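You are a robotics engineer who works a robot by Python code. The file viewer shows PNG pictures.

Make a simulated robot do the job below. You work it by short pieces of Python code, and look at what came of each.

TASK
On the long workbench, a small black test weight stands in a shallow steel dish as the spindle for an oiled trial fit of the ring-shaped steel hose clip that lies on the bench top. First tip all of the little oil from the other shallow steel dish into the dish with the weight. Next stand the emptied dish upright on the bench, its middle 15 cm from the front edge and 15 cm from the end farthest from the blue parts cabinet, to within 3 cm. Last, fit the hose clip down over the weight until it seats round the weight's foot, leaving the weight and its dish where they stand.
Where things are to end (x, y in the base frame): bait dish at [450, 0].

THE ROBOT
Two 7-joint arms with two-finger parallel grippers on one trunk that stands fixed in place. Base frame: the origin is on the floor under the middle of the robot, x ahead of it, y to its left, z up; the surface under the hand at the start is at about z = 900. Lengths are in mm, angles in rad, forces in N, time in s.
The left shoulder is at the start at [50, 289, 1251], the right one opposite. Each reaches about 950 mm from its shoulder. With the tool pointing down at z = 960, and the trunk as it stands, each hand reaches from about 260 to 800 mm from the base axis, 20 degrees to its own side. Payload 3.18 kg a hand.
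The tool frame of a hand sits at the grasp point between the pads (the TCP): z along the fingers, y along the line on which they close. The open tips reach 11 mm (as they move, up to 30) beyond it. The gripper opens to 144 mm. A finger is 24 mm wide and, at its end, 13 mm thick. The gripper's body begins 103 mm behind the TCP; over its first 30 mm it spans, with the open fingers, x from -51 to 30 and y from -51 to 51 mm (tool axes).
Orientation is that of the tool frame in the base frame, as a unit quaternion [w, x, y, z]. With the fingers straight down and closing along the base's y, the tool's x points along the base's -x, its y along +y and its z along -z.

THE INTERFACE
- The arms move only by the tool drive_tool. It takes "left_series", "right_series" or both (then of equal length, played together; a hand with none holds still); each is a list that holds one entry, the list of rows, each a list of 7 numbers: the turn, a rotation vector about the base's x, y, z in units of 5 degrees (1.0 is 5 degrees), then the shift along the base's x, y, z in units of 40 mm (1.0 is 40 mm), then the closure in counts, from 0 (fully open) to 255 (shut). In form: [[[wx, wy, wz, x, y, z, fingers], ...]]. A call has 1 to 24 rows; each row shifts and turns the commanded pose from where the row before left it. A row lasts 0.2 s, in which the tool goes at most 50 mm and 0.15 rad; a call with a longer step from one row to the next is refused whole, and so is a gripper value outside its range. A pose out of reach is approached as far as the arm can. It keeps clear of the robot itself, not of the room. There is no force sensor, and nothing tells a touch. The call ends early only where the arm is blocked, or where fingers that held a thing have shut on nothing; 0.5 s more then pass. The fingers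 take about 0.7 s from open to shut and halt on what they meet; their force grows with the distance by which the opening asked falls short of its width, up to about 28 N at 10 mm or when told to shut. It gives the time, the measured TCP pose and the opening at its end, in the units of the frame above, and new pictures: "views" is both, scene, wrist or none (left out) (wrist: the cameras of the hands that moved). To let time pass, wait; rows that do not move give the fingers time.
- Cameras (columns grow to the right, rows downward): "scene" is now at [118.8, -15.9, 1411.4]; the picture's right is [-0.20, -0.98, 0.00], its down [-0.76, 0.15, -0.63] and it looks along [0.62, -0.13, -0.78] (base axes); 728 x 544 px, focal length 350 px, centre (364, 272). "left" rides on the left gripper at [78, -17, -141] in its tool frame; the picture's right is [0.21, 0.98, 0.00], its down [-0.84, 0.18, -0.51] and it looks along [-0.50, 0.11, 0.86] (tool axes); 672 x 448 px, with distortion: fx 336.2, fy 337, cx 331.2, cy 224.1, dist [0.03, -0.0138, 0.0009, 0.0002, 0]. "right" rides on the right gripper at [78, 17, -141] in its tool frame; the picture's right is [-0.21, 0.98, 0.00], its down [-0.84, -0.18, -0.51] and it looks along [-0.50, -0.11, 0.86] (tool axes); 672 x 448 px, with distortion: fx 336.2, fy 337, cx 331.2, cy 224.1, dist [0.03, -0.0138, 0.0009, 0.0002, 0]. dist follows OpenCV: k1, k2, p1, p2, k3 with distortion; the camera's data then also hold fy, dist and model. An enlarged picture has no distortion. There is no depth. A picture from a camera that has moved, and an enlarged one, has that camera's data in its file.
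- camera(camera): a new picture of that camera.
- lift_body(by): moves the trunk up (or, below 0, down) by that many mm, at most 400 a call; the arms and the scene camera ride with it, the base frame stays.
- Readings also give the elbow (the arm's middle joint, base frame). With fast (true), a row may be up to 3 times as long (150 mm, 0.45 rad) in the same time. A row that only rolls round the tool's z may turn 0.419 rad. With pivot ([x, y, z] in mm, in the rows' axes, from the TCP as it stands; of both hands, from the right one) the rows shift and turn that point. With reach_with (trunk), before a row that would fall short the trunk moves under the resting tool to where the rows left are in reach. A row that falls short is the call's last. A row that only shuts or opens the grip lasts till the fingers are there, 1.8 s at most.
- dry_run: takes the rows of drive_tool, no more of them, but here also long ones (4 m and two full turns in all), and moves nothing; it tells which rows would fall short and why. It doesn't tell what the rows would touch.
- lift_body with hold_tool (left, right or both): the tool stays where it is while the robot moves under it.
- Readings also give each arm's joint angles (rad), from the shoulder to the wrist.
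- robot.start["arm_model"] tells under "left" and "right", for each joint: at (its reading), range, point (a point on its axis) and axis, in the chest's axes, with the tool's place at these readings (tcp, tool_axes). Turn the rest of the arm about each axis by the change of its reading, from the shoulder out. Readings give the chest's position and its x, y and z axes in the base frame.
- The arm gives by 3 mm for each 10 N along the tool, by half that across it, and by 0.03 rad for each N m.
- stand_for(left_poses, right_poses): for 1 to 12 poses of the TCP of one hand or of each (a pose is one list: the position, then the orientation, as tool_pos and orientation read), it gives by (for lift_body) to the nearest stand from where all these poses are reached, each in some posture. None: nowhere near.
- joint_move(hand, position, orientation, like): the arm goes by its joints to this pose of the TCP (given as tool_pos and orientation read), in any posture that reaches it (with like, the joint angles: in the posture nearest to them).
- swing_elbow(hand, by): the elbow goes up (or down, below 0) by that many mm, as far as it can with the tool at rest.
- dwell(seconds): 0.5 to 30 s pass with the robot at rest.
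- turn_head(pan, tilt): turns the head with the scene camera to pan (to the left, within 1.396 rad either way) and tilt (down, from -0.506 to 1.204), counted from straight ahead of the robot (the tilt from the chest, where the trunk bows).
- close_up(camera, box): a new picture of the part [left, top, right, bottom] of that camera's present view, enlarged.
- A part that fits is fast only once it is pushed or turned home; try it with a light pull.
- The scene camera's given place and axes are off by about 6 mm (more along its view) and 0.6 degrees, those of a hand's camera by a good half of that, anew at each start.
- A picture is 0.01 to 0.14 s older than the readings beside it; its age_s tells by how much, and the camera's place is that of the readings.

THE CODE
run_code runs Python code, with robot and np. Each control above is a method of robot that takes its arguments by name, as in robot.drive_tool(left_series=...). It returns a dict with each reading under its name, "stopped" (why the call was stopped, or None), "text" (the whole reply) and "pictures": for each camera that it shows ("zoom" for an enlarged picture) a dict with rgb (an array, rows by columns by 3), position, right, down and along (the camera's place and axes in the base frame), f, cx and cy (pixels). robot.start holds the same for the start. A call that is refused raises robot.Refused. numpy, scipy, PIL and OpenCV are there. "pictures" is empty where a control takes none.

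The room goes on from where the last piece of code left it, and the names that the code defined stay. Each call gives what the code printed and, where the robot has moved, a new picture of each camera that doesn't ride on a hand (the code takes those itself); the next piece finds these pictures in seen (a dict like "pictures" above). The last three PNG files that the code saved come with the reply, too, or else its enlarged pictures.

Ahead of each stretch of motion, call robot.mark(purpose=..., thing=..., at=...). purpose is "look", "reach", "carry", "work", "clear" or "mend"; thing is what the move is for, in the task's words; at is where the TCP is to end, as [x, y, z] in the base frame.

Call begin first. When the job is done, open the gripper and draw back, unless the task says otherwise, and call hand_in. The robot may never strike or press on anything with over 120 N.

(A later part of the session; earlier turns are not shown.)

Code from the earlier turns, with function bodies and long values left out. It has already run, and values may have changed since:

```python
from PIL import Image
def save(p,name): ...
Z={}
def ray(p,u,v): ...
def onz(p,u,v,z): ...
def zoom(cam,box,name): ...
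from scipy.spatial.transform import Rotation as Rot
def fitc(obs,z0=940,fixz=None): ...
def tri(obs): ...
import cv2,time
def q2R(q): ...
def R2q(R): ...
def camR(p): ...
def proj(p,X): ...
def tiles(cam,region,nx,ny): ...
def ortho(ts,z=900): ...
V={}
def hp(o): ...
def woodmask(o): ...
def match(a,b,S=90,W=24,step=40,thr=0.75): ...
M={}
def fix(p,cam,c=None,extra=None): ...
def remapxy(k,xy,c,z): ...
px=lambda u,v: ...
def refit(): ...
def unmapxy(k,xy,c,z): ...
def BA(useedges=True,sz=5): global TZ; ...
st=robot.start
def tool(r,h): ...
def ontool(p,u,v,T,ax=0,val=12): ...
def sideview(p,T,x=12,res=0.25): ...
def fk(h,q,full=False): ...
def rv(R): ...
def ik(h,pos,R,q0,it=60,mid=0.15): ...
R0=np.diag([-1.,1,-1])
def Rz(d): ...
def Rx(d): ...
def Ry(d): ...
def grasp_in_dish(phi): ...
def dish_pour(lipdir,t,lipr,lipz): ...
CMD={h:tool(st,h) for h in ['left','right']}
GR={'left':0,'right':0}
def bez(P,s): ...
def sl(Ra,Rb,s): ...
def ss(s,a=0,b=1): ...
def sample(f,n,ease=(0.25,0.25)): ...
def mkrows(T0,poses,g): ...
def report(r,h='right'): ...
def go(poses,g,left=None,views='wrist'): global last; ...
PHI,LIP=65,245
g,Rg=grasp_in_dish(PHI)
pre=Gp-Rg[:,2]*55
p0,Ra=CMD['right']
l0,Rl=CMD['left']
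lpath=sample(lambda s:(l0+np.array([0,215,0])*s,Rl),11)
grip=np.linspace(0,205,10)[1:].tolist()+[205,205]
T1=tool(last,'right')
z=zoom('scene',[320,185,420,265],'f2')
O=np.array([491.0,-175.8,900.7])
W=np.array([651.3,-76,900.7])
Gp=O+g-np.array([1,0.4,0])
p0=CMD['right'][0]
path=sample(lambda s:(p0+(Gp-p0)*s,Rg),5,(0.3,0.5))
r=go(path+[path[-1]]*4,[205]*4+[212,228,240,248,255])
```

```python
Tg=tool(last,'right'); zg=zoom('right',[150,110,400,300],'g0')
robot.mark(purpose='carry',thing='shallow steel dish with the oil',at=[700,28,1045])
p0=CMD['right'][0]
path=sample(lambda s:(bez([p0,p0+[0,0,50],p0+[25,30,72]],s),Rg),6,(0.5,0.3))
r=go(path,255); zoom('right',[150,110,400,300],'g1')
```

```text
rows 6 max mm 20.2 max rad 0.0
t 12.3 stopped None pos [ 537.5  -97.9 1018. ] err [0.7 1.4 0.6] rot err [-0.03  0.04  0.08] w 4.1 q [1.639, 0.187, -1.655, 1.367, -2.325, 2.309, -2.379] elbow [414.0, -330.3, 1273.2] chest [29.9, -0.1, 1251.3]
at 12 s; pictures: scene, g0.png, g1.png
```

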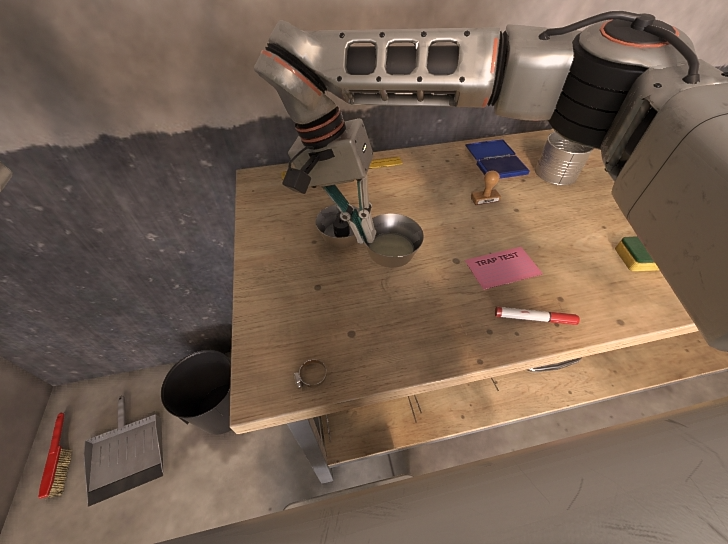

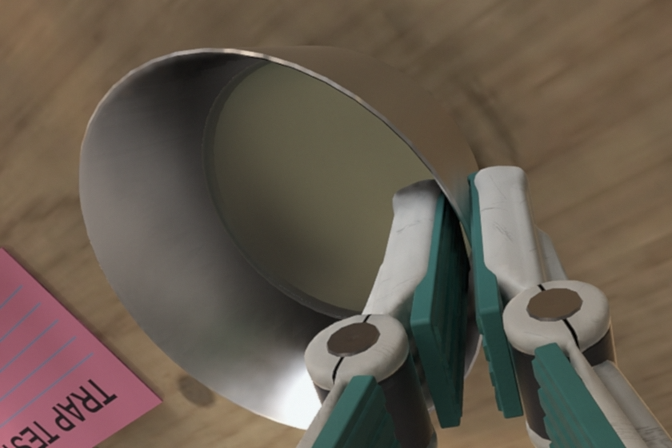

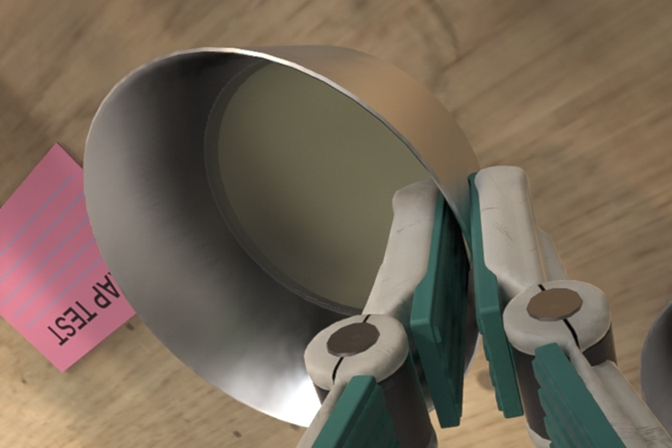

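```python
def tcp_of(D): return D[0]+D[1]@g, D[1]@Rg
dvec=np.array([np.cos(np.radians(LIP)),np.sin(np.radians(LIP)),0]); axv=np.cross([0,0,1],dvec); lipD=dvec*51.5+[0,0,39.5]
def from_lip(lip,t):
    Rd=Rot.from_rotvec(axv*np.radians(t)).as_matrix(); return tcp_of((lip-Rd@lipD,Rd))
def lipat(r_,z): return np.r_[(W-dvec*r_)[:2],z]
an=np.radians(np.arange(0,360,6))
DP=np.array([[ (39+12.5*h/40)*np.cos(a),(39+12.5*h/40)*np.sin(a),h] for a in an for h in range(0,41,5)]+[[r_*np.cos(a),r_*np.sin(a),0] for a in an for r_ in (0,10,20,30)])
OB=np.array([[r_*np.cos(a),r_*np.sin(a),h] for a in an for r_,h in [(51.5,40),(9,54),(4,57),(16.4,35)]])+W
from scipy.spatial import cKDTree
KT=cKDTree(OB)
def clear(path):
    o=[]
    for p,R in path:
        Rd=R@Rg.T; X=(DP-g)@Rd.T+p; o.append(round(float(KT.query(X)[0].min())))
    return o
lip0=CMD['right'][0]-g+lipD; lip1=lipat(34,974)
carry=sample(lambda s:from_lip(bez([lip0,lip0+[60,60,10],lip1+[-8,-12,52],lip1],s),36*ss(s,0.1,1.0)),12,(0.3,0.45))
print(clear(carry))
def pourpose(t): return from_lip(lipat(np.interp(t,[36,50,100],[34,36,33]),np.interp(t,[36,48,70,100],[974,963,957,957])),t)
pour=sample(lambda s:pourpose(36+s*(102-36)),24,(0.15,0.15)); print(clear(pour))
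print(robot.dry_run(right_series=[mkrows(CMD['right'],carry+pour[1::2],255)])['text'])
```

```text
[64, 49, 40, 37, 31, 28, 25, 29, 34, 25, 20, 17]
[17, 16, 16, 15, 14, 15, 15, 15, 15, 16, 16, 16, 17, 17, 18, 19, 20, 21, 21, 22, 23, 23, 23, 24]
rows 24 max mm 30.8 max rad 0.109
every row is in reach
at 12 s; pictures: scene
```

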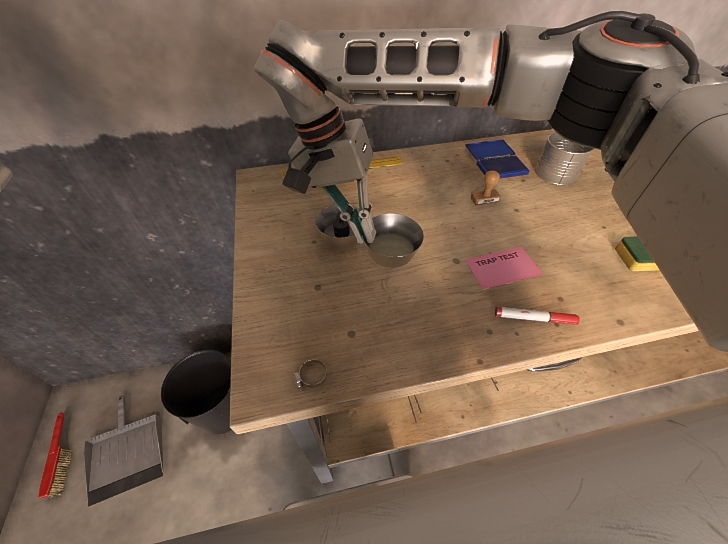

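```python
robot.mark(purpose='carry',thing='shallow steel dish with the oil',at=carry[-1][0].round(1).tolist())
r=go(carry,255); save(r['pictures']['right'],'right.png'); zoom('right',[100,90,400,310],'g2'); zoom('scene',[270,150,400,255],'f2')
```

```text
rows 12 max mm 30.8 max rad 0.093
t 15.2 stopped None pos [ 699.8   27.5 1037.2] err [ 0.1 -0.2 -1.7] rot err [-0.13 -0.14  0.19] w 4.1 q [1.484, 0.002, -1.265, 0.833, -2.269, 1.728, -2.44] elbow [413.2, -256.1, 1230.8] chest [29.9, -0.0, 1252.4]
at 16 s; pictures: scene, right.png, g2.png, f2.png
```

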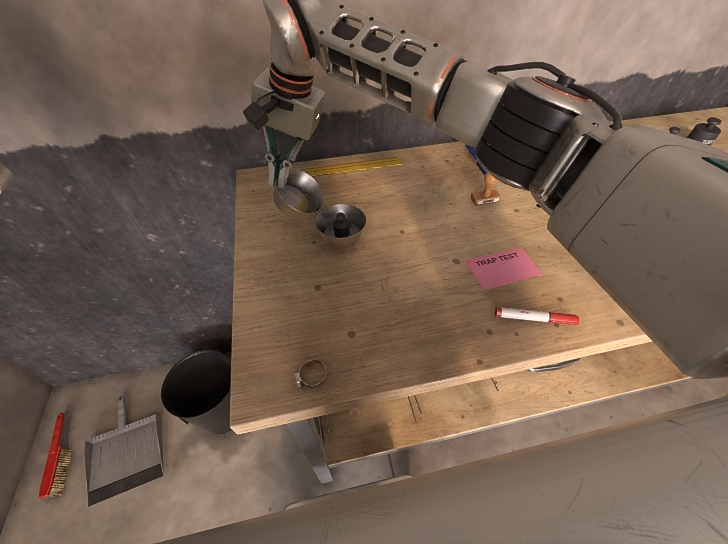

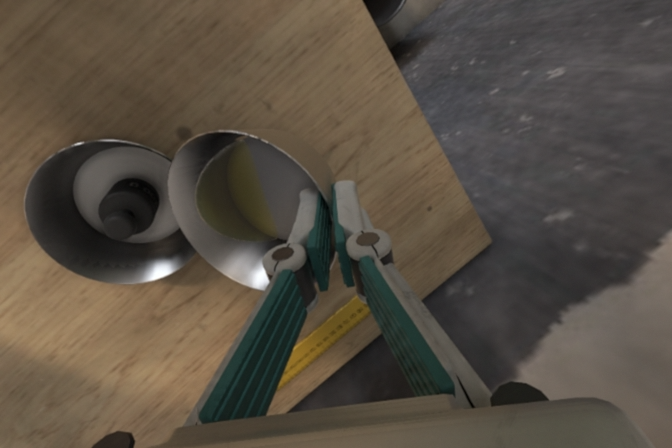

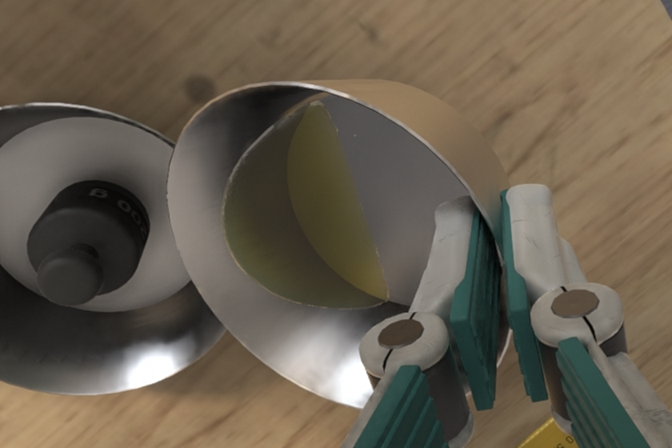

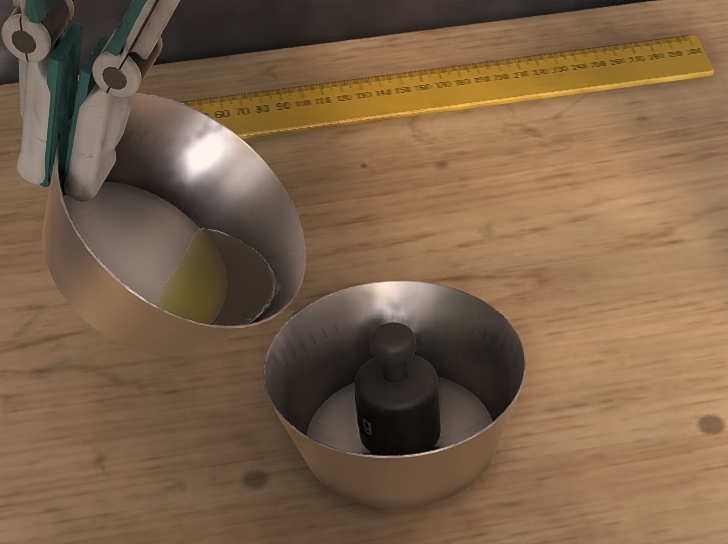

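```python
def circ(c,r_,R=np.eye(3)): return np.array([[r_*np.cos(a),r_*np.sin(a),0] for a in an])@R.T+c
def overlay(p,cam,sets,name):
    q=fix(p,cam); im=p['rgb'].copy()
    for X,col in sets:
        for u,v in proj(q,X):
            if abs(u)<5000 and abs(v)<5000: cv2.circle(im,(int(u),int(v)),1,col,-1)
    Image.fromarray(im).save(name)
V['r2']=dict(cam='right',t=[last['pictures']['right']]+tiles('right',[0,0,500,400],2,2)); V['r2']['o']=ortho(V['r2']['t'])
for a in ['s0','l0','r1']: M[a,'r2']=match(a,'r2')
BA(False,5); refit()
T=tool(last,'right'); Rd=T[1]@Rg.T; pd=T[0]-Rd@g; lip=pd+Rd@lipD
sets=[(circ(pd+Rd@[0,0,40],51.5,Rd),(255,0,0)),(circ(W+[0,0,40],51.5),(0,255,0)),(np.array([lip-[0,0,k] for k in range(0,70,3)]),(0,255,255))]
overlay(Z['f2'],'scene',sets,'o1.png'); overlay(Z['g2'],'right',sets,'o2.png')
```

```text
s0 r2 107 96
l0 r2 72 69
r1 r2 31 30
rms 0.16540115650298703 z 901.6466347027157 1.1146602010638964
scene [ 10.4   3.6  17.9  -1.6  -1.7 -13.8] [1.5 1.8 1.9 1.1 1.4 1.4]
left [ 3.5 -4.5  1.  -2.6 -0.  -1.2] [1.5 1.6 1.9 1.2 1.3 1.2]
right [ 6.6  0.7 -5.  -0.4 -1.5 -1.1] [0.9 1.2 1.5 0.8 1.3 1. ]
[145.9, 145.9, 145.1, 145.1, 298.6, 297.4, 297.3]
wrim (array([649.1, -78.1,  51.3, 941.7]), np.float64(0.29))
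orim (array([ 489.3, -177.6,   51.4,  941.6]), np.float64(0.35))
clip (array([350.8,  20.1,  20.9, 911.2]), np.float64(0.23))
wbot (array([649.4, -78.1,  38.9, 902.1]), np.float64(0.38))
oil (array([ 489.5, -177.7,   40. ,  908.1]), np.float64(0.33))
obot (array([ 489.5, -177.6,   38.6,  904.7]), np.float64(0.3))
knob (array([648.9, -78.2, 953.3]), [np.float64(0.3), np.float64(0.2), np.float64(0.4)])
hex (array([331.8,  44.2, 911.4]), [np.float64(0.1), np.float64(0.1), np.float64(0.2)])
at 16 s; pictures: o1.png, o2.png
```

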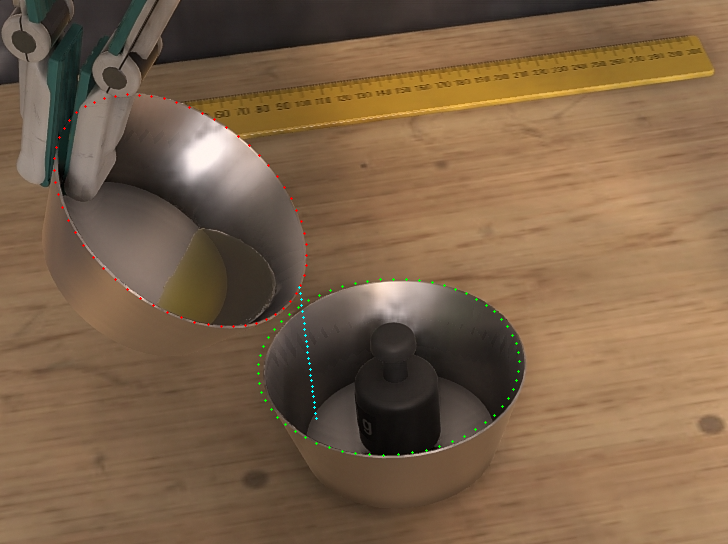

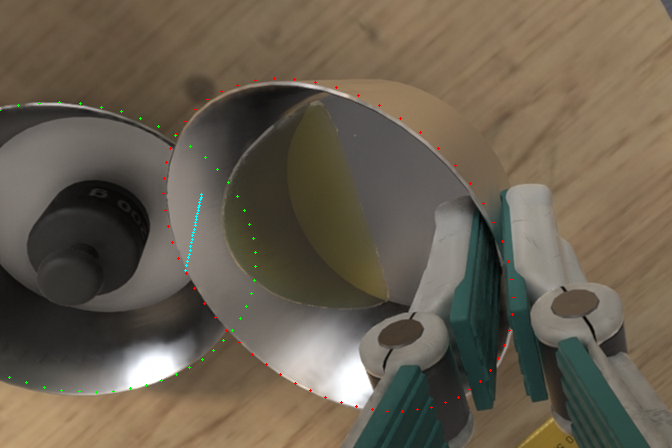

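```python
Wold=W.copy(); W=np.array([649.1,-78.1,901.5]); OB+=W-Wold; KT=cKDTree(OB)
def pourpose(t):
    lip=lipat(np.interp(t,[36,50,100],[34,34,32]),np.interp(t,[36,48,70,100],[974,965,959,959]))
    lip[:2]+=(Wold-W)[:2]*(1-ss(t,36,45)); return from_lip(lip,t)
ts=[37.5,40.5,43.5,46,48,50,52,54,56,58,60,62.3,64.8,67.5,70.5,73.8,77.5,81.5,86,90.5,95,98.5,101,102]
pour=[pourpose(t) for t in ts]; print(clear(pour))
d=robot.dry_run(right_series=[mkrows(CMD['right'],pour,255)])['text']; print(d)
assert 'every row' in d
robot.mark(purpose='work',thing='oil, tipped into the dish with the weight',at=pour[-1][0].round(1).tolist())
r=go(pour,255); save(r['pictures']['right'],'right.png'); zoom('right',[100,90,400,310],'g2'); zoom('scene',[270,150,400,255],'f2')
```

```text
[17, 17, 16, 15, 14, 15, 15, 15, 16, 16, 16, 16, 17, 17, 17, 18, 19, 20, 22, 23, 23, 23, 23, 23]
rows 24 max mm 8.3 max rad 0.079
every row is in reach
rows 24 max mm 8.3 max rad 0.079
t 21.0 stopped None pos [ 654.4  -72.5 1058.7] err [ 3.   0.7 -0.2] rot err [-0.04  0.09  0.05] w 4.1 q [0.583, 0.461, -0.49, 1.637, -1.712, 0.909, -2.71] elbow [254.5, -439.8, 985.0] chest [31.1, -0.2, 1250.3]
at 22 s; pictures: scene, right.png, g2.png, f2.png
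```

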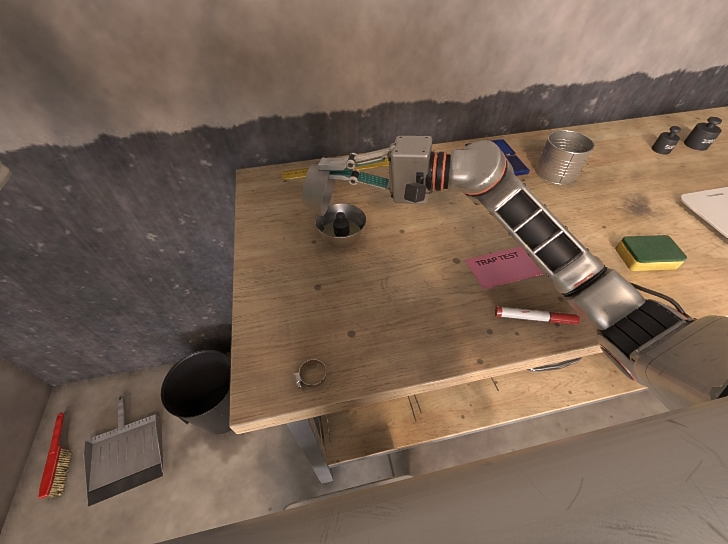

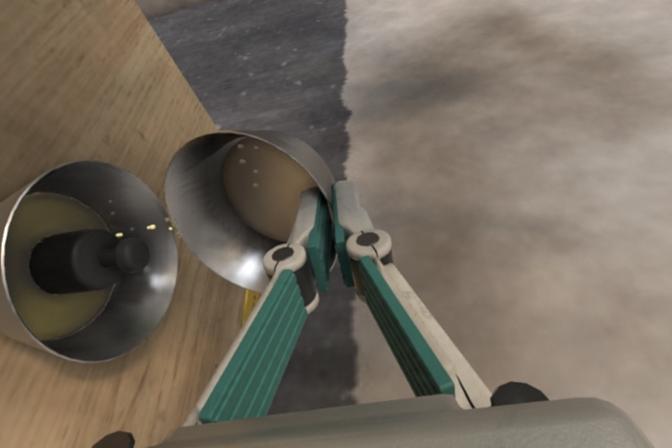

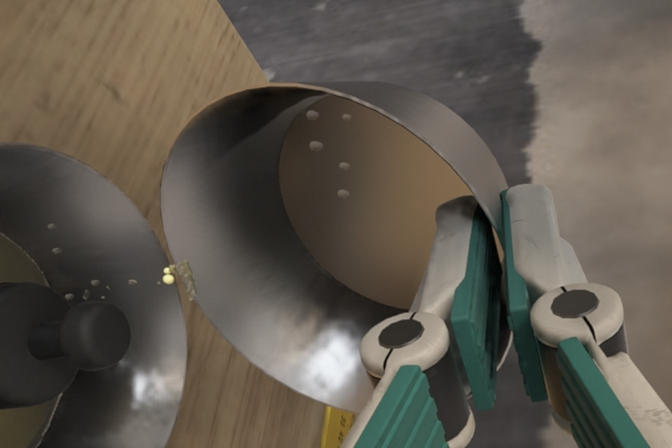

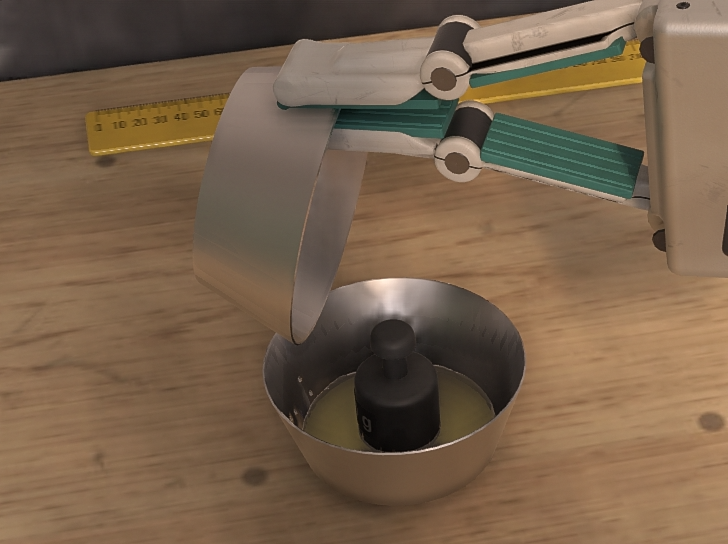

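```python
last=robot.dwell(seconds=2.5); report(last); zoom('right',[0,110,345,370],'g2'); zoom('right',[130,190,220,260],'g3')
```

```text
t 24.6 stopped None pos [ 654.4  -72.5 1058.8] err [ 3.   0.7 -0.1] rot err [-0.06  0.01 -0.02] w 4.1 q [0.583, 0.461, -0.49, 1.637, -1.714, 0.909, -2.71] elbow [256.1, -437.4, 987.2] chest [31.1, -0.2, 1250.3]
at 25 s; pictures: scene, g2.png, g3.png
```

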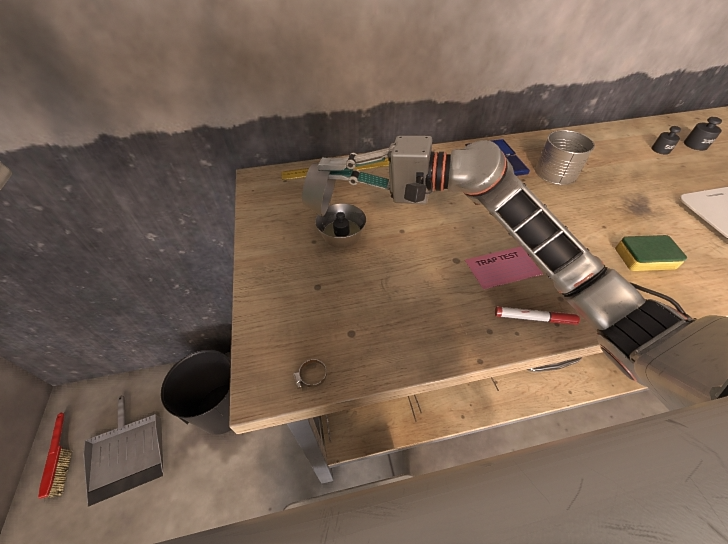

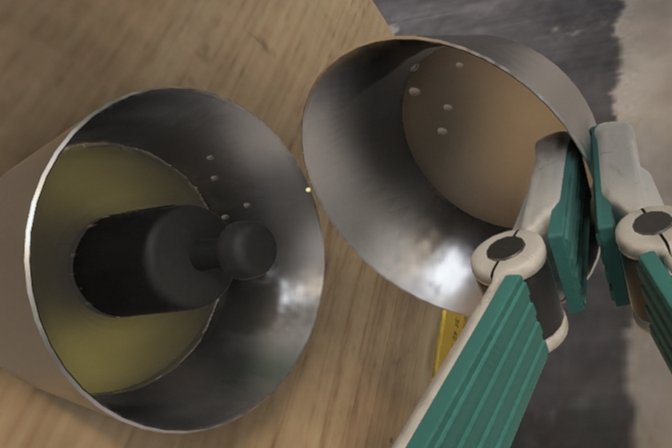

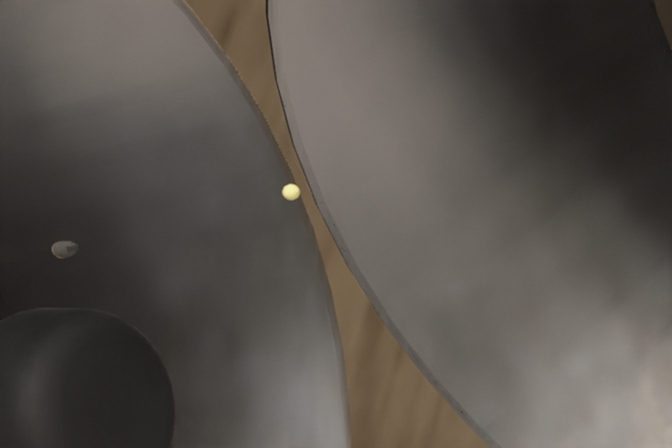

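```python
TGT=np.array([450,-2,900.2]); Rend=Rz(-30)
pA,RA=CMD['right']; RdA=RA@Rg.T; lipA=pA+RdA@(lipD-g); lipB=TGT+Rend@lipD
def back(s):
    lip=bez([lipA,lipA+[0,5,70],lipA+[-90,15,75],lipB+[10,0,110],lipB+[0,0,50],lipB],s)
    Rd=Rz(-30*ss(s,0.2,0.85))@Rot.from_rotvec(axv*np.radians(102*(1-np.clip(s/0.8,0,1))**2)).as_matrix()
    return tcp_of((lip-Rd@lipD,Rd))
path=sample(back,22,(0.15,0.35)); print(clear(path)); print([round(float(((DP-g)@(R@Rg.T).T+p)[:,2].min())) for p,R in path])
q=last['right_joint angles']
for p,R in path[::3]:
    q,e,P=ik('right',p,R,q,it=25); print(q.round(2),round(e,1),P[3].round(),P[5].round())
d=robot.dry_run(right_series=[mkrows(CMD['right'],path,255)])['text']; print(d)
assert 'every row' in d and min(clear(path))>=15
robot.mark(purpose='carry',thing='emptied dish',at=path[-1][0].round(1).tolist())
r=go(path,255); save(r['pictures']['right'],'right.png'); zoom('right',[150,110,400,300],'g2'); zoom('scene',[260,255,400,400],'f2')
```

```text
[23, 26, 30, 36, 42, 48, 54, 59, 60, 61, 62, 64, 68, 72, 78, 85, 95, 105, 111, 111, 110, 110]
[961, 967, 975, 983, 991, 995, 996, 997, 998, 998, 997, 996, 995, 992, 987, 981, 972, 958, 938, 917, 905, 900]
[ 0.65  0.54 -0.61  1.65 -1.64  0.81 -2.65] 0.0 [ 265. -459. 1010.] [ 547. -296. 1095.]
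[ 1.05  0.61 -0.98  1.66 -1.87  0.9  -2.18] 0.0 [ 331. -475. 1111.] [ 564. -246. 1193.]
[ 1.46  0.48 -1.33  1.53 -1.91  1.17 -2.01] 0.0 [ 386. -429. 1221.] [ 582. -161. 1279.]
[ 1.72  0.24 -1.59  1.34 -1.85  1.44 -1.99] 0.0 [ 407. -345. 1303.] [ 587.  -60. 1322.]
[ 1.82 -0.   -1.77  1.13 -1.79  1.73 -1.98] 0.0 [ 404. -257. 1335.] [ 583.   29. 1320.]
[ 1.8  -0.14 -1.88  1.01 -1.77  1.97 -1.91] 0.0 [ 399. -207. 1323.] [ 579.   75. 1281.]
[ 1.71 -0.11 -1.89  1.12 -1.78  1.96 -1.67] 0.0 [ 407. -220. 1290.] [ 562.   72. 1221.]
[ 1.64 -0.11 -1.89  1.13 -1.81  1.91 -1.62] 0.0 [ 409. -220. 1265.] [ 556.   72. 1184.]
rows 22 max mm 25.1 max rad 0.123
every row is in reach
rows 22 max mm 25.1 max rad 0.123
t 29.4 stopped None pos [493.1  28.6 944.3] err [ 0.7  0.9 -0.6] rot err [-0.13  0.06  0.12] w 4.1 q [1.438, -0.079, -1.564, 1.121, -2.327, 2.244, -1.77] elbow [407.1, -230.8, 1202.6] chest [30.8, -0.2, 1250.4]
at 30 s; pictures: scene, right.png, g2.png, f2.png
```

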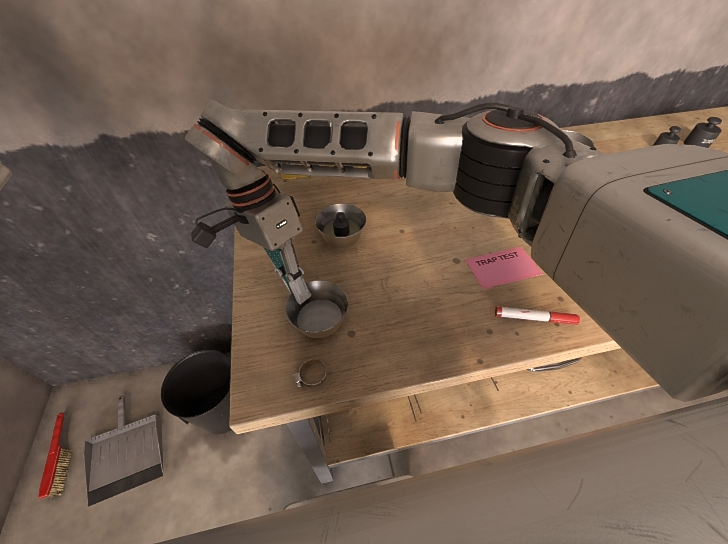

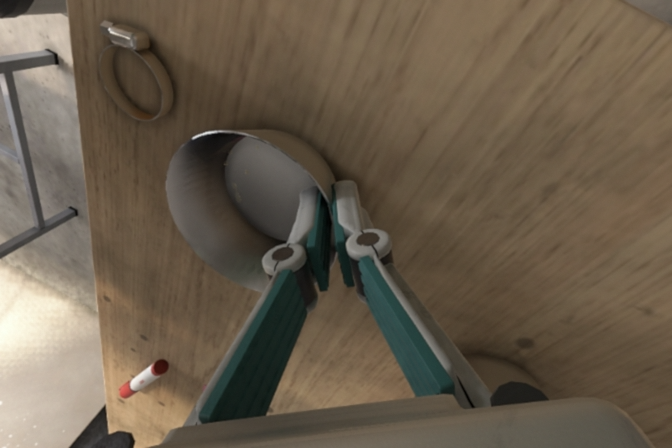

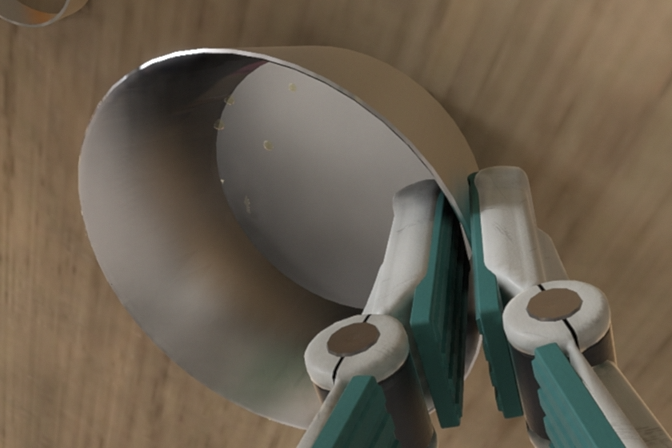

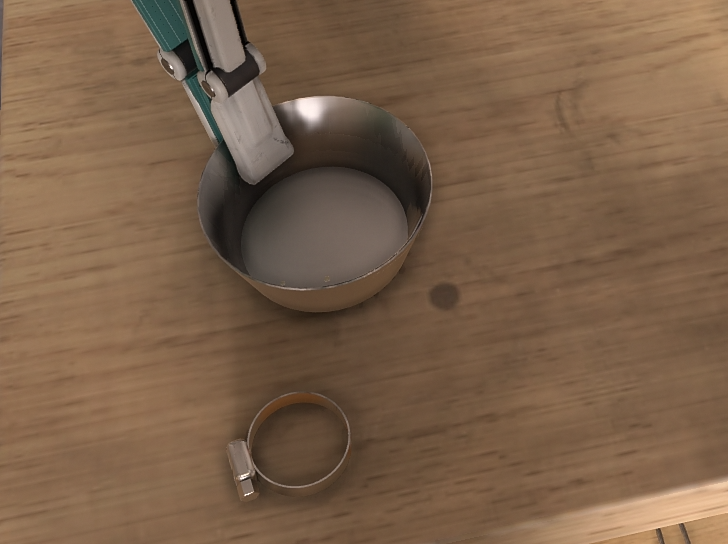

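```python
V['r3']=dict(cam='right',t=[last['pictures']['right']]+tiles('right',[60,0,672,400],2,2)); V['r3']['o']=ortho(V['r3']['t'])
C=np.array([350.8,20.1,901.5]); Rc=Rz(-55)@R0
pA,RA=CMD['right']; up=pA-RA[:,2]*38
robot.mark(purpose='clear',thing='emptied dish',at=up.round(1).tolist())
path=[(pA,RA)]*3+sample(lambda s:(pA+(up-pA)*s,RA),3,(0.6,0))
r=go(path,[230,208,208,208,208,208],views=None)
pre=C+[0,0,68]
robot.mark(purpose='reach',thing='hose clip',at=(C+[0,0,31]).tolist())
path=sample(lambda s:(bez([up,up+[-5,0,28],pre+[10,0,50],pre+[0,0,40],pre],s),sl(RA,Rc,ss(s,0.0,0.75))),9,(0.25,0.4))
print([ (p+R[:,2]*30).round().tolist() for p,R in path])
r=go(path,[208,200,185,170,156,156,156,156,156]); save(r['pictures']['right'],'right.png'); zoom('right',[230,90,430,230],'g2'); zoom('scene',[250,275,400,410],'f2')
```

```text
rows 6 max mm 16.2 max rad 0.0
t 31.7 stopped None pos [502.   34.9 980.5] err [ 0.   0.5 -0.5] rot err [ 0.32 -0.07 -0.03] w 26.1 q [1.51, -0.101, -1.566, 1.077, -2.283, 2.278, -1.81] elbow [409.1, -221.3, 1229.5] chest [30.9, -0.1, 1250.3]
[[489.0, 29.0, 960.0], [469.0, 27.0, 970.0], [446.0, 26.0, 975.0], [423.0, 25.0, 978.0], [400.0, 23.0, 979.0], [377.0, 22.0, 976.0], [356.0, 20.0, 964.0], [351.0, 20.0, 946.0], [351.0, 20.0, 940.0]]
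rows 9 max mm 25.5 max rad 0.061
t 34.0 stopped None pos [350.6  19.9 968.6] err [-0.2 -0.2 -0.9] rot err [ 0.1  -0.05 -0.03] w 55.8 q [1.342, 0.141, -1.461, 1.997, -2.496, 2.15, -1.101] elbow [407.7, -308.4, 1168.9] chest [31.1, -0.1, 1250.8]
at 34 s; pictures: scene, right.png, g2.png, f2.png
```

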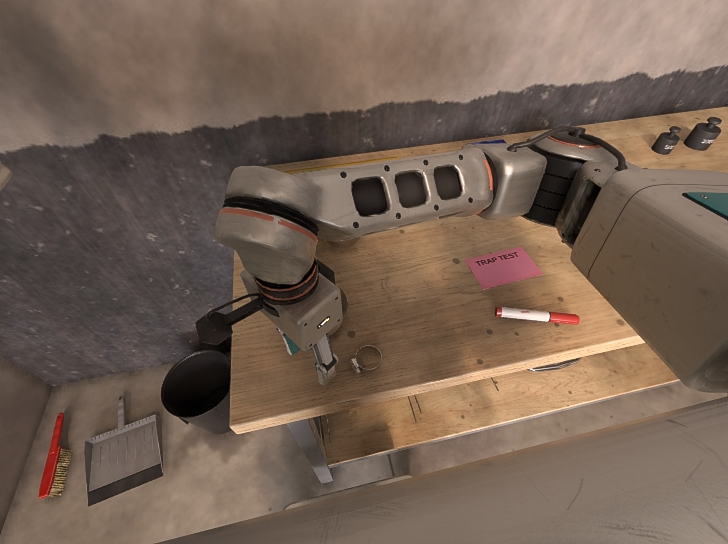

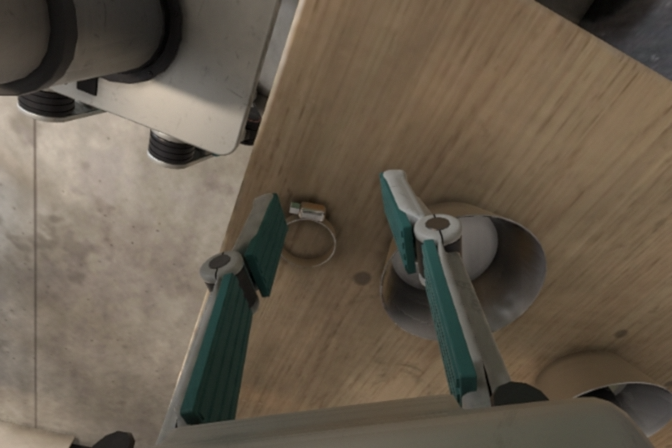

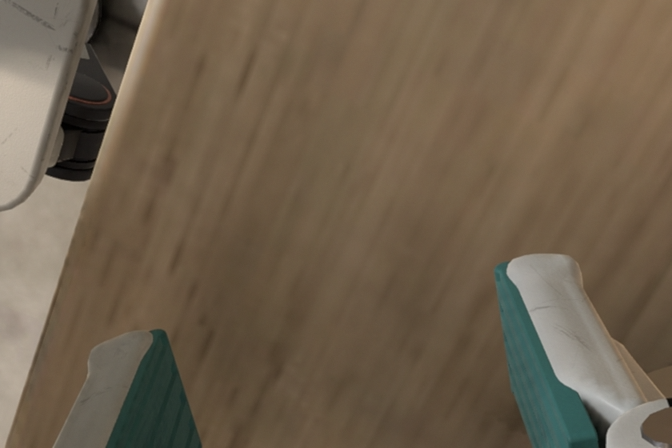

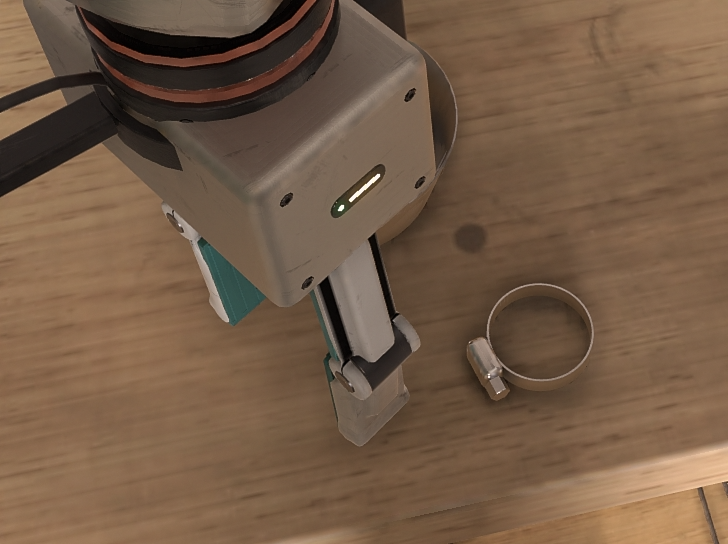

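```python
V['r4']=dict(cam='right',t=[last['pictures']['right']]+tiles('right',[180,0,672,400],2,2)); V['r4']['o']=ortho(V['r4']['t'])
V['s4']=dict(cam='scene',t=[robot.camera(camera='scene')['pictures']['scene']]+tiles('scene',[220,220,620,440],3,2)); V['s4']['o']=ortho(V['s4']['t'])
for a,b in [('s0','r3'),('l0','r3'),('s0','r4'),('l0','r4'),('r3','r4'),('s0','s4'),('r0','s4')]: M[a,b]=match(a,b)
BA(False,5); refit()
zoom('right',[255,190,375,275],'rc2'); zoom('scene',[330,330,410,390],'c2')
```

```text
s0 r3 136 122
l0 r3 89 85
s0 r4 98 87
l0 r4 95 87
r3 r4 58 51
s0 s4 221 206
r0 s4 200 190
rms 0.1614870299514408 z 901.1815195532591 0.8594528139298381
scene [ 10.7   3.3  17.7  -1.9  -1.3 -14. ] [1.1 1.3 1.4 0.8 0.8 0.9]
left [ 3.5 -4.3  0.5 -2.  -0.2 -1.2] [1.5 1.5 1.7 0.7 0.8 0.9]
right [ 7.2  1.2 -5.3 -0.  -1.6 -1.2] [0.7 0.9 1.2 0.5 0.7 0.7]
[146.5, 146.8, 145.8, 145.9, 298.3, 297.4, 297.1]
wrim (array([649.2, -77.5,  51.3, 941.3]), np.float64(0.29))
orim (array([ 489.4, -177.2,   51.4,  941.2]), np.float64(0.35))
clip (array([350.6,  20.6,  21. , 910.8]), np.float64(0.23))
wbot (array([649.5, -77.5,  38.9, 901.6]), np.float64(0.38))
oil (array([ 489.6, -177.2,   40. ,  907.6]), np.float64(0.33))
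obot (array([ 489.5, -177.2,   38.6,  904.2]), np.float64(0.3))
knob (array([649. , -77.6, 952.9]), [np.float64(0.3), np.float64(0.2), np.float64(0.4)])
hex (array([331.5,  44.8, 911. ]), [np.float64(0.1), np.float64(0.1), np.float64(0.2)])
at 34 s; pictures: rc2.png, c2.png
```

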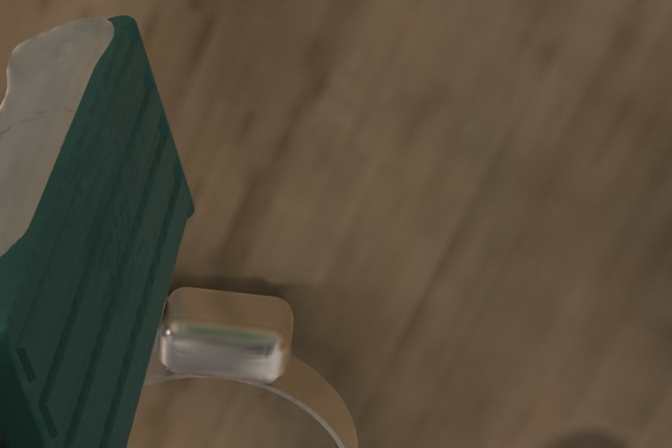

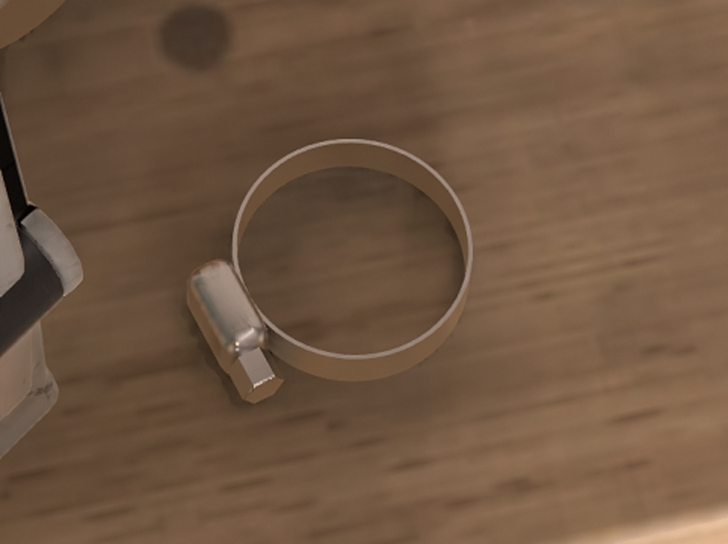

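```python
Z['c2f']=fix(Z['c2'],'scene',extra=V['s4']['e'])
cp=[(233,248),(250,192),(295,152),(350,139),(415,158),(458,201),(473,252),(458,303),(415,345),(355,359),(295,343),(250,300)]
q,e=fitc({'c2f':cp},fixz=910.8); print(q,e)
for u,v in [(210,262),(262,392),(187,300),(283,385)]:
    P=onz(Z['c2f'],u,v,907)-[q[0],q[1],0]; print(P.round(1),np.hypot(P[0],P[1]).round(1),np.degrees(np.arctan2(P[1],P[0])).round(1))
zoom('right',[235,225,365,320],'rc3'); zoom('scene',[330,330,410,390],'c3'); save(robot.camera(camera='right')['pictures']['right'],'right.png')
```

```text
[355.9 -69.2  20.7 940. ] 0.24
[  4.4  24.7 907. ] 25.1 79.9
[-21.   20.7 907. ] 29.5 135.4
[ -1.7  30.  907. ] 30.1 93.3
[-20.5  17.  907. ] 26.6 140.5
at 34 s; pictures: rc3.png, c3.png, right.png
```

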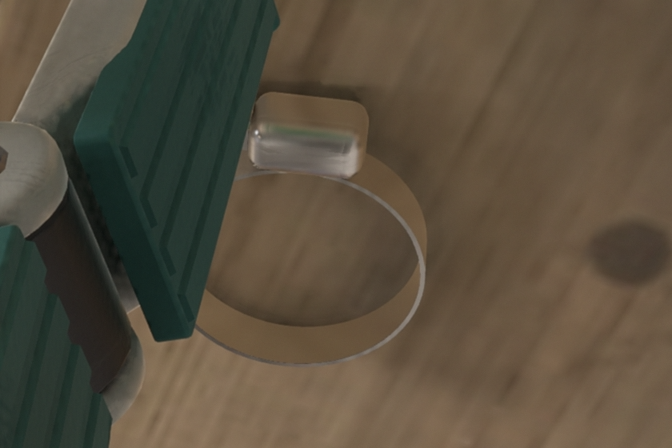

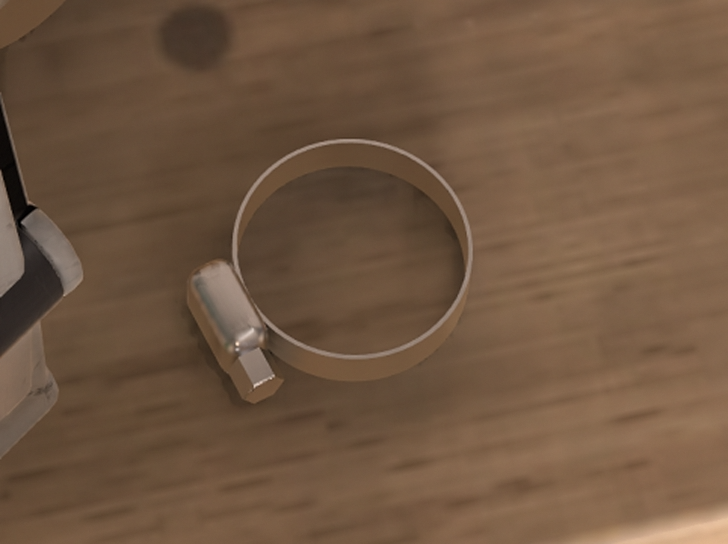

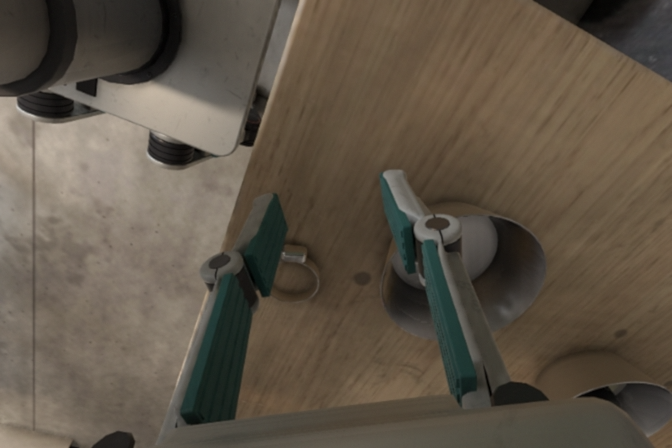

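```python
Z['rc3f']=fix(Z['rc3'],'right',extra=V['r4']['e'])
rp=[(240,179),(290,172),(350,182),(400,218),(424,270),(405,322),(360,354),(300,364),(240,354),(200,329)]
print(fitc({'c2f':cp,'rc3f':rp}),fitc({'rc3f':rp},fixz=910.8))
C=np.array([355.9,-69.2,901.2]); pA=CMD['right'][0]; pre=C+[0,0,49]
robot.mark(purpose='reach',thing='hose clip',at=(C+[0,0,31]).tolist())
path=sample(lambda s:(bez([pA,pA+[-16,-20,8],pre+[-6,4,34],pre],s),Rc),7,(0.3,0.45))
r=go(path,156); save(r['pictures']['right'],'right.png'); zoom('right',[240,130,420,250],'g2'); zoom('scene',[310,300,430,410],'f2')
```

```text
(array([356.2, -69.3,  20.5, 910.1]), np.float64(0.41)) (array([356.3, -68.8,  20. , 940. ]), np.float64(0.25))
rows 7 max mm 20.4 max rad 0.0
t 35.9 stopped None pos [356.4 -68.1 950.3] err [0.5 1.1 0.1] rot err [ 0.2  -0.11  0.13] w 55.8 q [1.306, 0.405, -1.468, 2.18, -2.496, 2.103, -1.154] elbow [386.9, -400.8, 1161.7] chest [31.0, -0.3, 1250.4]
at 36 s; pictures: scene, right.png, g2.png, f2.png
```

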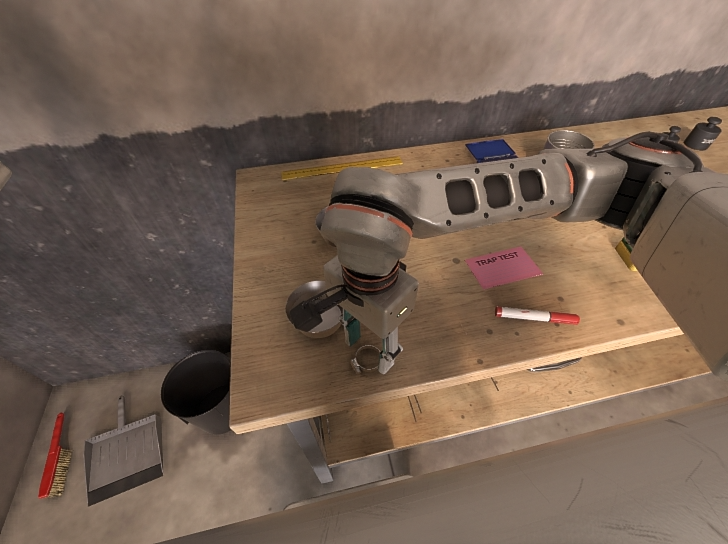

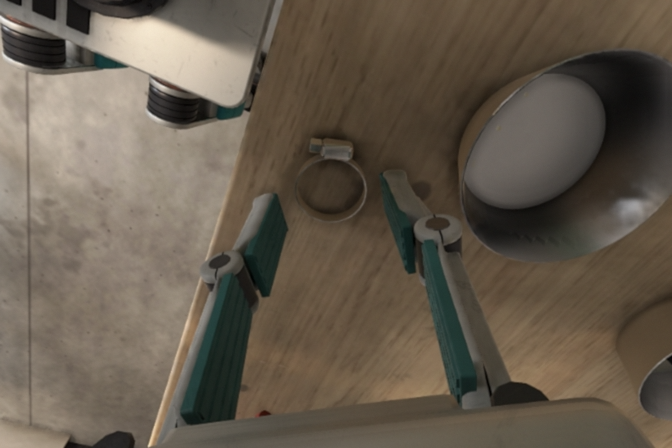

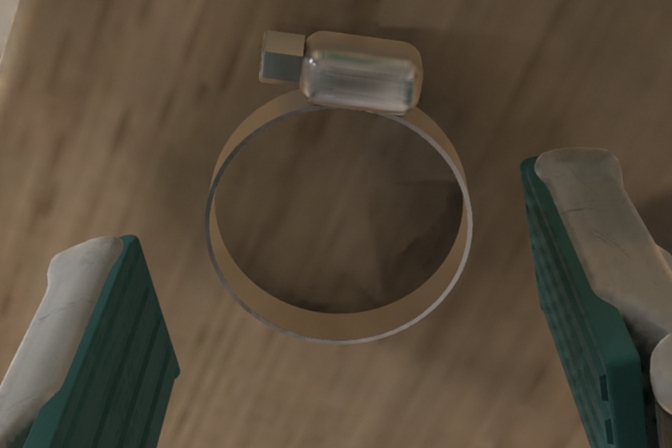

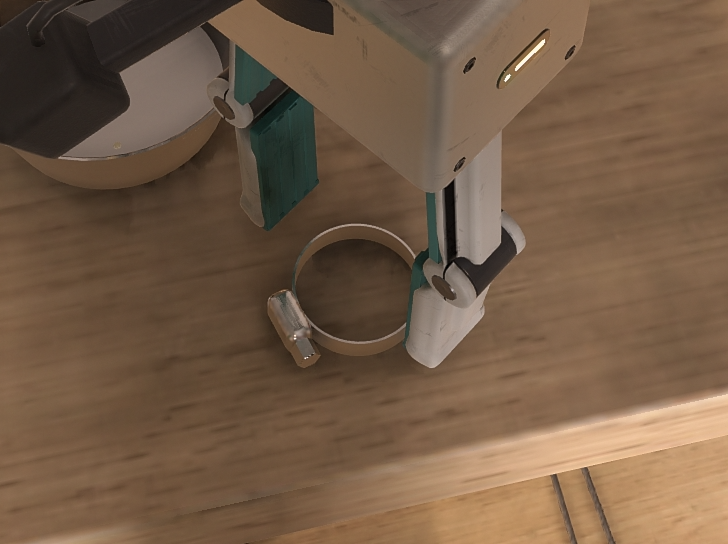

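```python
T=tool(last,'right')
Z['h']=fix(Z['g2'],'right'); Z['s']=fix(Z['f2'],'scene')
hpnt=[(206,222),(222,165),(265,125),(320,107),(400,117),(450,160),(473,222),(455,280),(410,325),(340,344),(270,326),(225,282)]
spnt=[(293,283),(310,243),(355,224),(400,238),(400,329),(355,343),(312,325)]
q,e=fitc({'h':hpnt,'s':spnt}); print(q,e, T[1].T@(np.array([q[0],q[1],q[3]])-T[0]))
print(fitc({'h':hpnt},fixz=910.8),fitc({'s':spnt},fixz=910.8))
for a,b in [((524,160),(266,230)),((541,310),(319,184))]:
    X,e=tri([(Z['h'],*a),(Z['s'],*b)]); print(X,e,T[1].T@(X-T[0]))
for uv,y in [((523,160),27.9),((541,310),27.9),((137,237),-27.9),((180,373),-27.9)]: print(ontool(Z['h'],*uv,T,1,y))
```

```text
[354.5 -68.5  20.4 913.2] 0.28 [ 0.69779855 -1.91573728 37.09478438]
(array([354.7, -69.4,  20.6, 940. ]), np.float64(0.2)) (array([355.8, -69.1,  20.6, 940. ]), np.float64(0.06))
[371.1 -42.7 927.8] [np.float64(0.3), np.float64(0.3)] [12.27368693 26.55799131 22.6170225 ]
[384.4 -62.8 926.6] [np.float64(0.1), np.float64(0.1)] [-11.82052186  25.86567589  23.77019296]
[ 3.4 27.9 44.9]
[-28.9  27.9  54.2]
[ 14.  -27.9  18.3]
[ -8.5 -27.9  18.2]
at 36 s; pictures: none, as the robot has not moved
```

```python
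pA=CMD['right'][0]; pB=np.array([355.5,-69.7,931.7])
path=sample(lambda s:(pA+(pB-pA)*s,Rc),4,(0.3,0.6))
r=go(path+[path[-1]]*4,[156]*4+[168,180,190,198]); save(r['pictures']['right'],'right.png'); zoom('right',[240,130,420,250],'g2'); zoom('scene',[310,300,430,410],'f2')
```

```text
rows 8 max mm 6.8 max rad 0.0
t 38.1 stopped None pos [356.4 -69.1 932.3] err [0.9 0.6 0.6] rot err [ 0.2  -0.11 -0.03] w 40.1 q [1.265, 0.41, -1.485, 2.175, -2.539, 2.091, -1.157] elbow [381.2, -405.0, 1146.3] chest [28.7, -0.2, 1251.4]
at 38 s; pictures: scene, right.png, g2.png, f2.png
```

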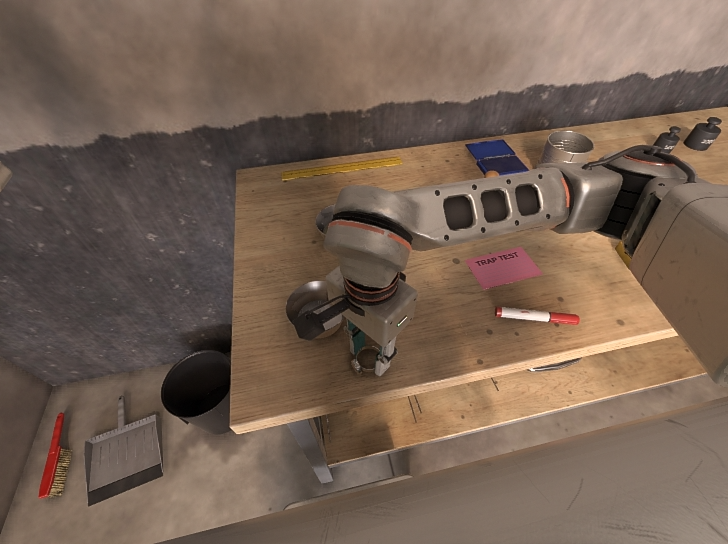

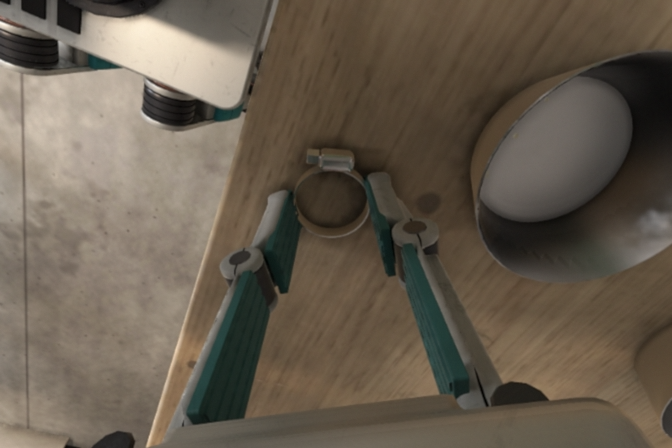

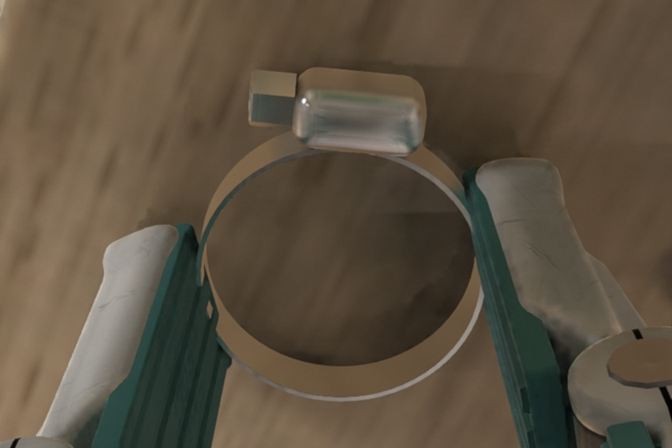

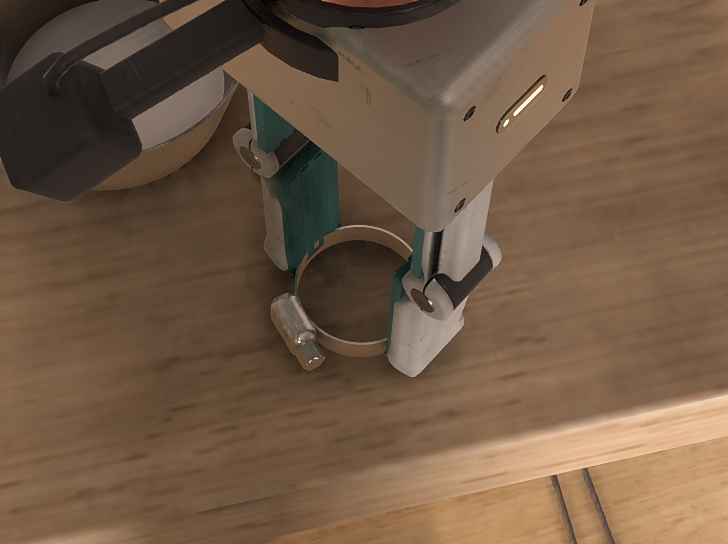

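```python
Tc=tool(last,'right'); Z['hg']=fix(Z['g2'],'right')
hg=[(198,272),(215,212),(260,168),(310,150),(400,158),(450,190),(476,235),(482,300),(460,345),(410,385),(335,402),(270,386),(228,352)]
q,e=fitc({'hg':hg},fixz=910.8); ringT=Tc[1].T@(np.array([q[0],q[1],910.8])-Tc[0]); print(q,e,ringT)
W=np.array([649.2,-77.5,901.2]); pA=CMD['right'][0]; pB=W+[0,0,100]
path=sample(lambda s:(bez([pA,pA+[0,0,90],pA+[30,0,110],pB+[-40,0,25],pB],s),Rc),14,(0.3,0.35))
print([p.round().tolist() for p,R in path])
d=robot.dry_run(right_series=[mkrows(CMD['right'],path,198)])['text']; print(d); assert 'every row' in d
robot.mark(purpose='carry',thing='hose clip',at=(W+[0,0,34]).tolist())
r=go(path,198); save(r['pictures']['right'],'right.png'); zoom('right',[220,135,440,300],'g2'); zoom('scene',[285,160,395,255],'f2')
```

```text
[355.6 -71.2  20.8 940. ] 0.11 [-1.30192108 -1.9355065  21.49090077]
[[356.0, -70.0, 938.0], [357.0, -70.0, 955.0], [363.0, -70.0, 981.0], [384.0, -70.0, 1005.0], [414.0, -71.0, 1018.0], [446.0, -72.0, 1023.0], [479.0, -73.0, 1025.0], [512.0, -74.0, 1025.0], [545.0, -75.0, 1023.0], [578.0, -76.0, 1019.0], [607.0, -77.0, 1014.0], [630.0, -77.0, 1009.0], [645.0, -77.0, 1004.0], [649.0, -78.0, 1001.0]]
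rows 14 max mm 33.1 max rad 0.0
every row is in reach
rows 14 max mm 33.1 max rad 0.0
t 41.3 stopped None pos [ 650.1  -76.4 1002.4] err [0.9 1.1 1.2] rot err [ 0.05 -0.15  0.08] w 40.1 q [1.534, 0.166, -1.492, 1.058, -2.286, 1.972, -1.941] elbow [412.6, -317.4, 1238.3] chest [28.8, -0.2, 1251.6]
at 41 s; pictures: scene, right.png, g2.png, f2.png
```

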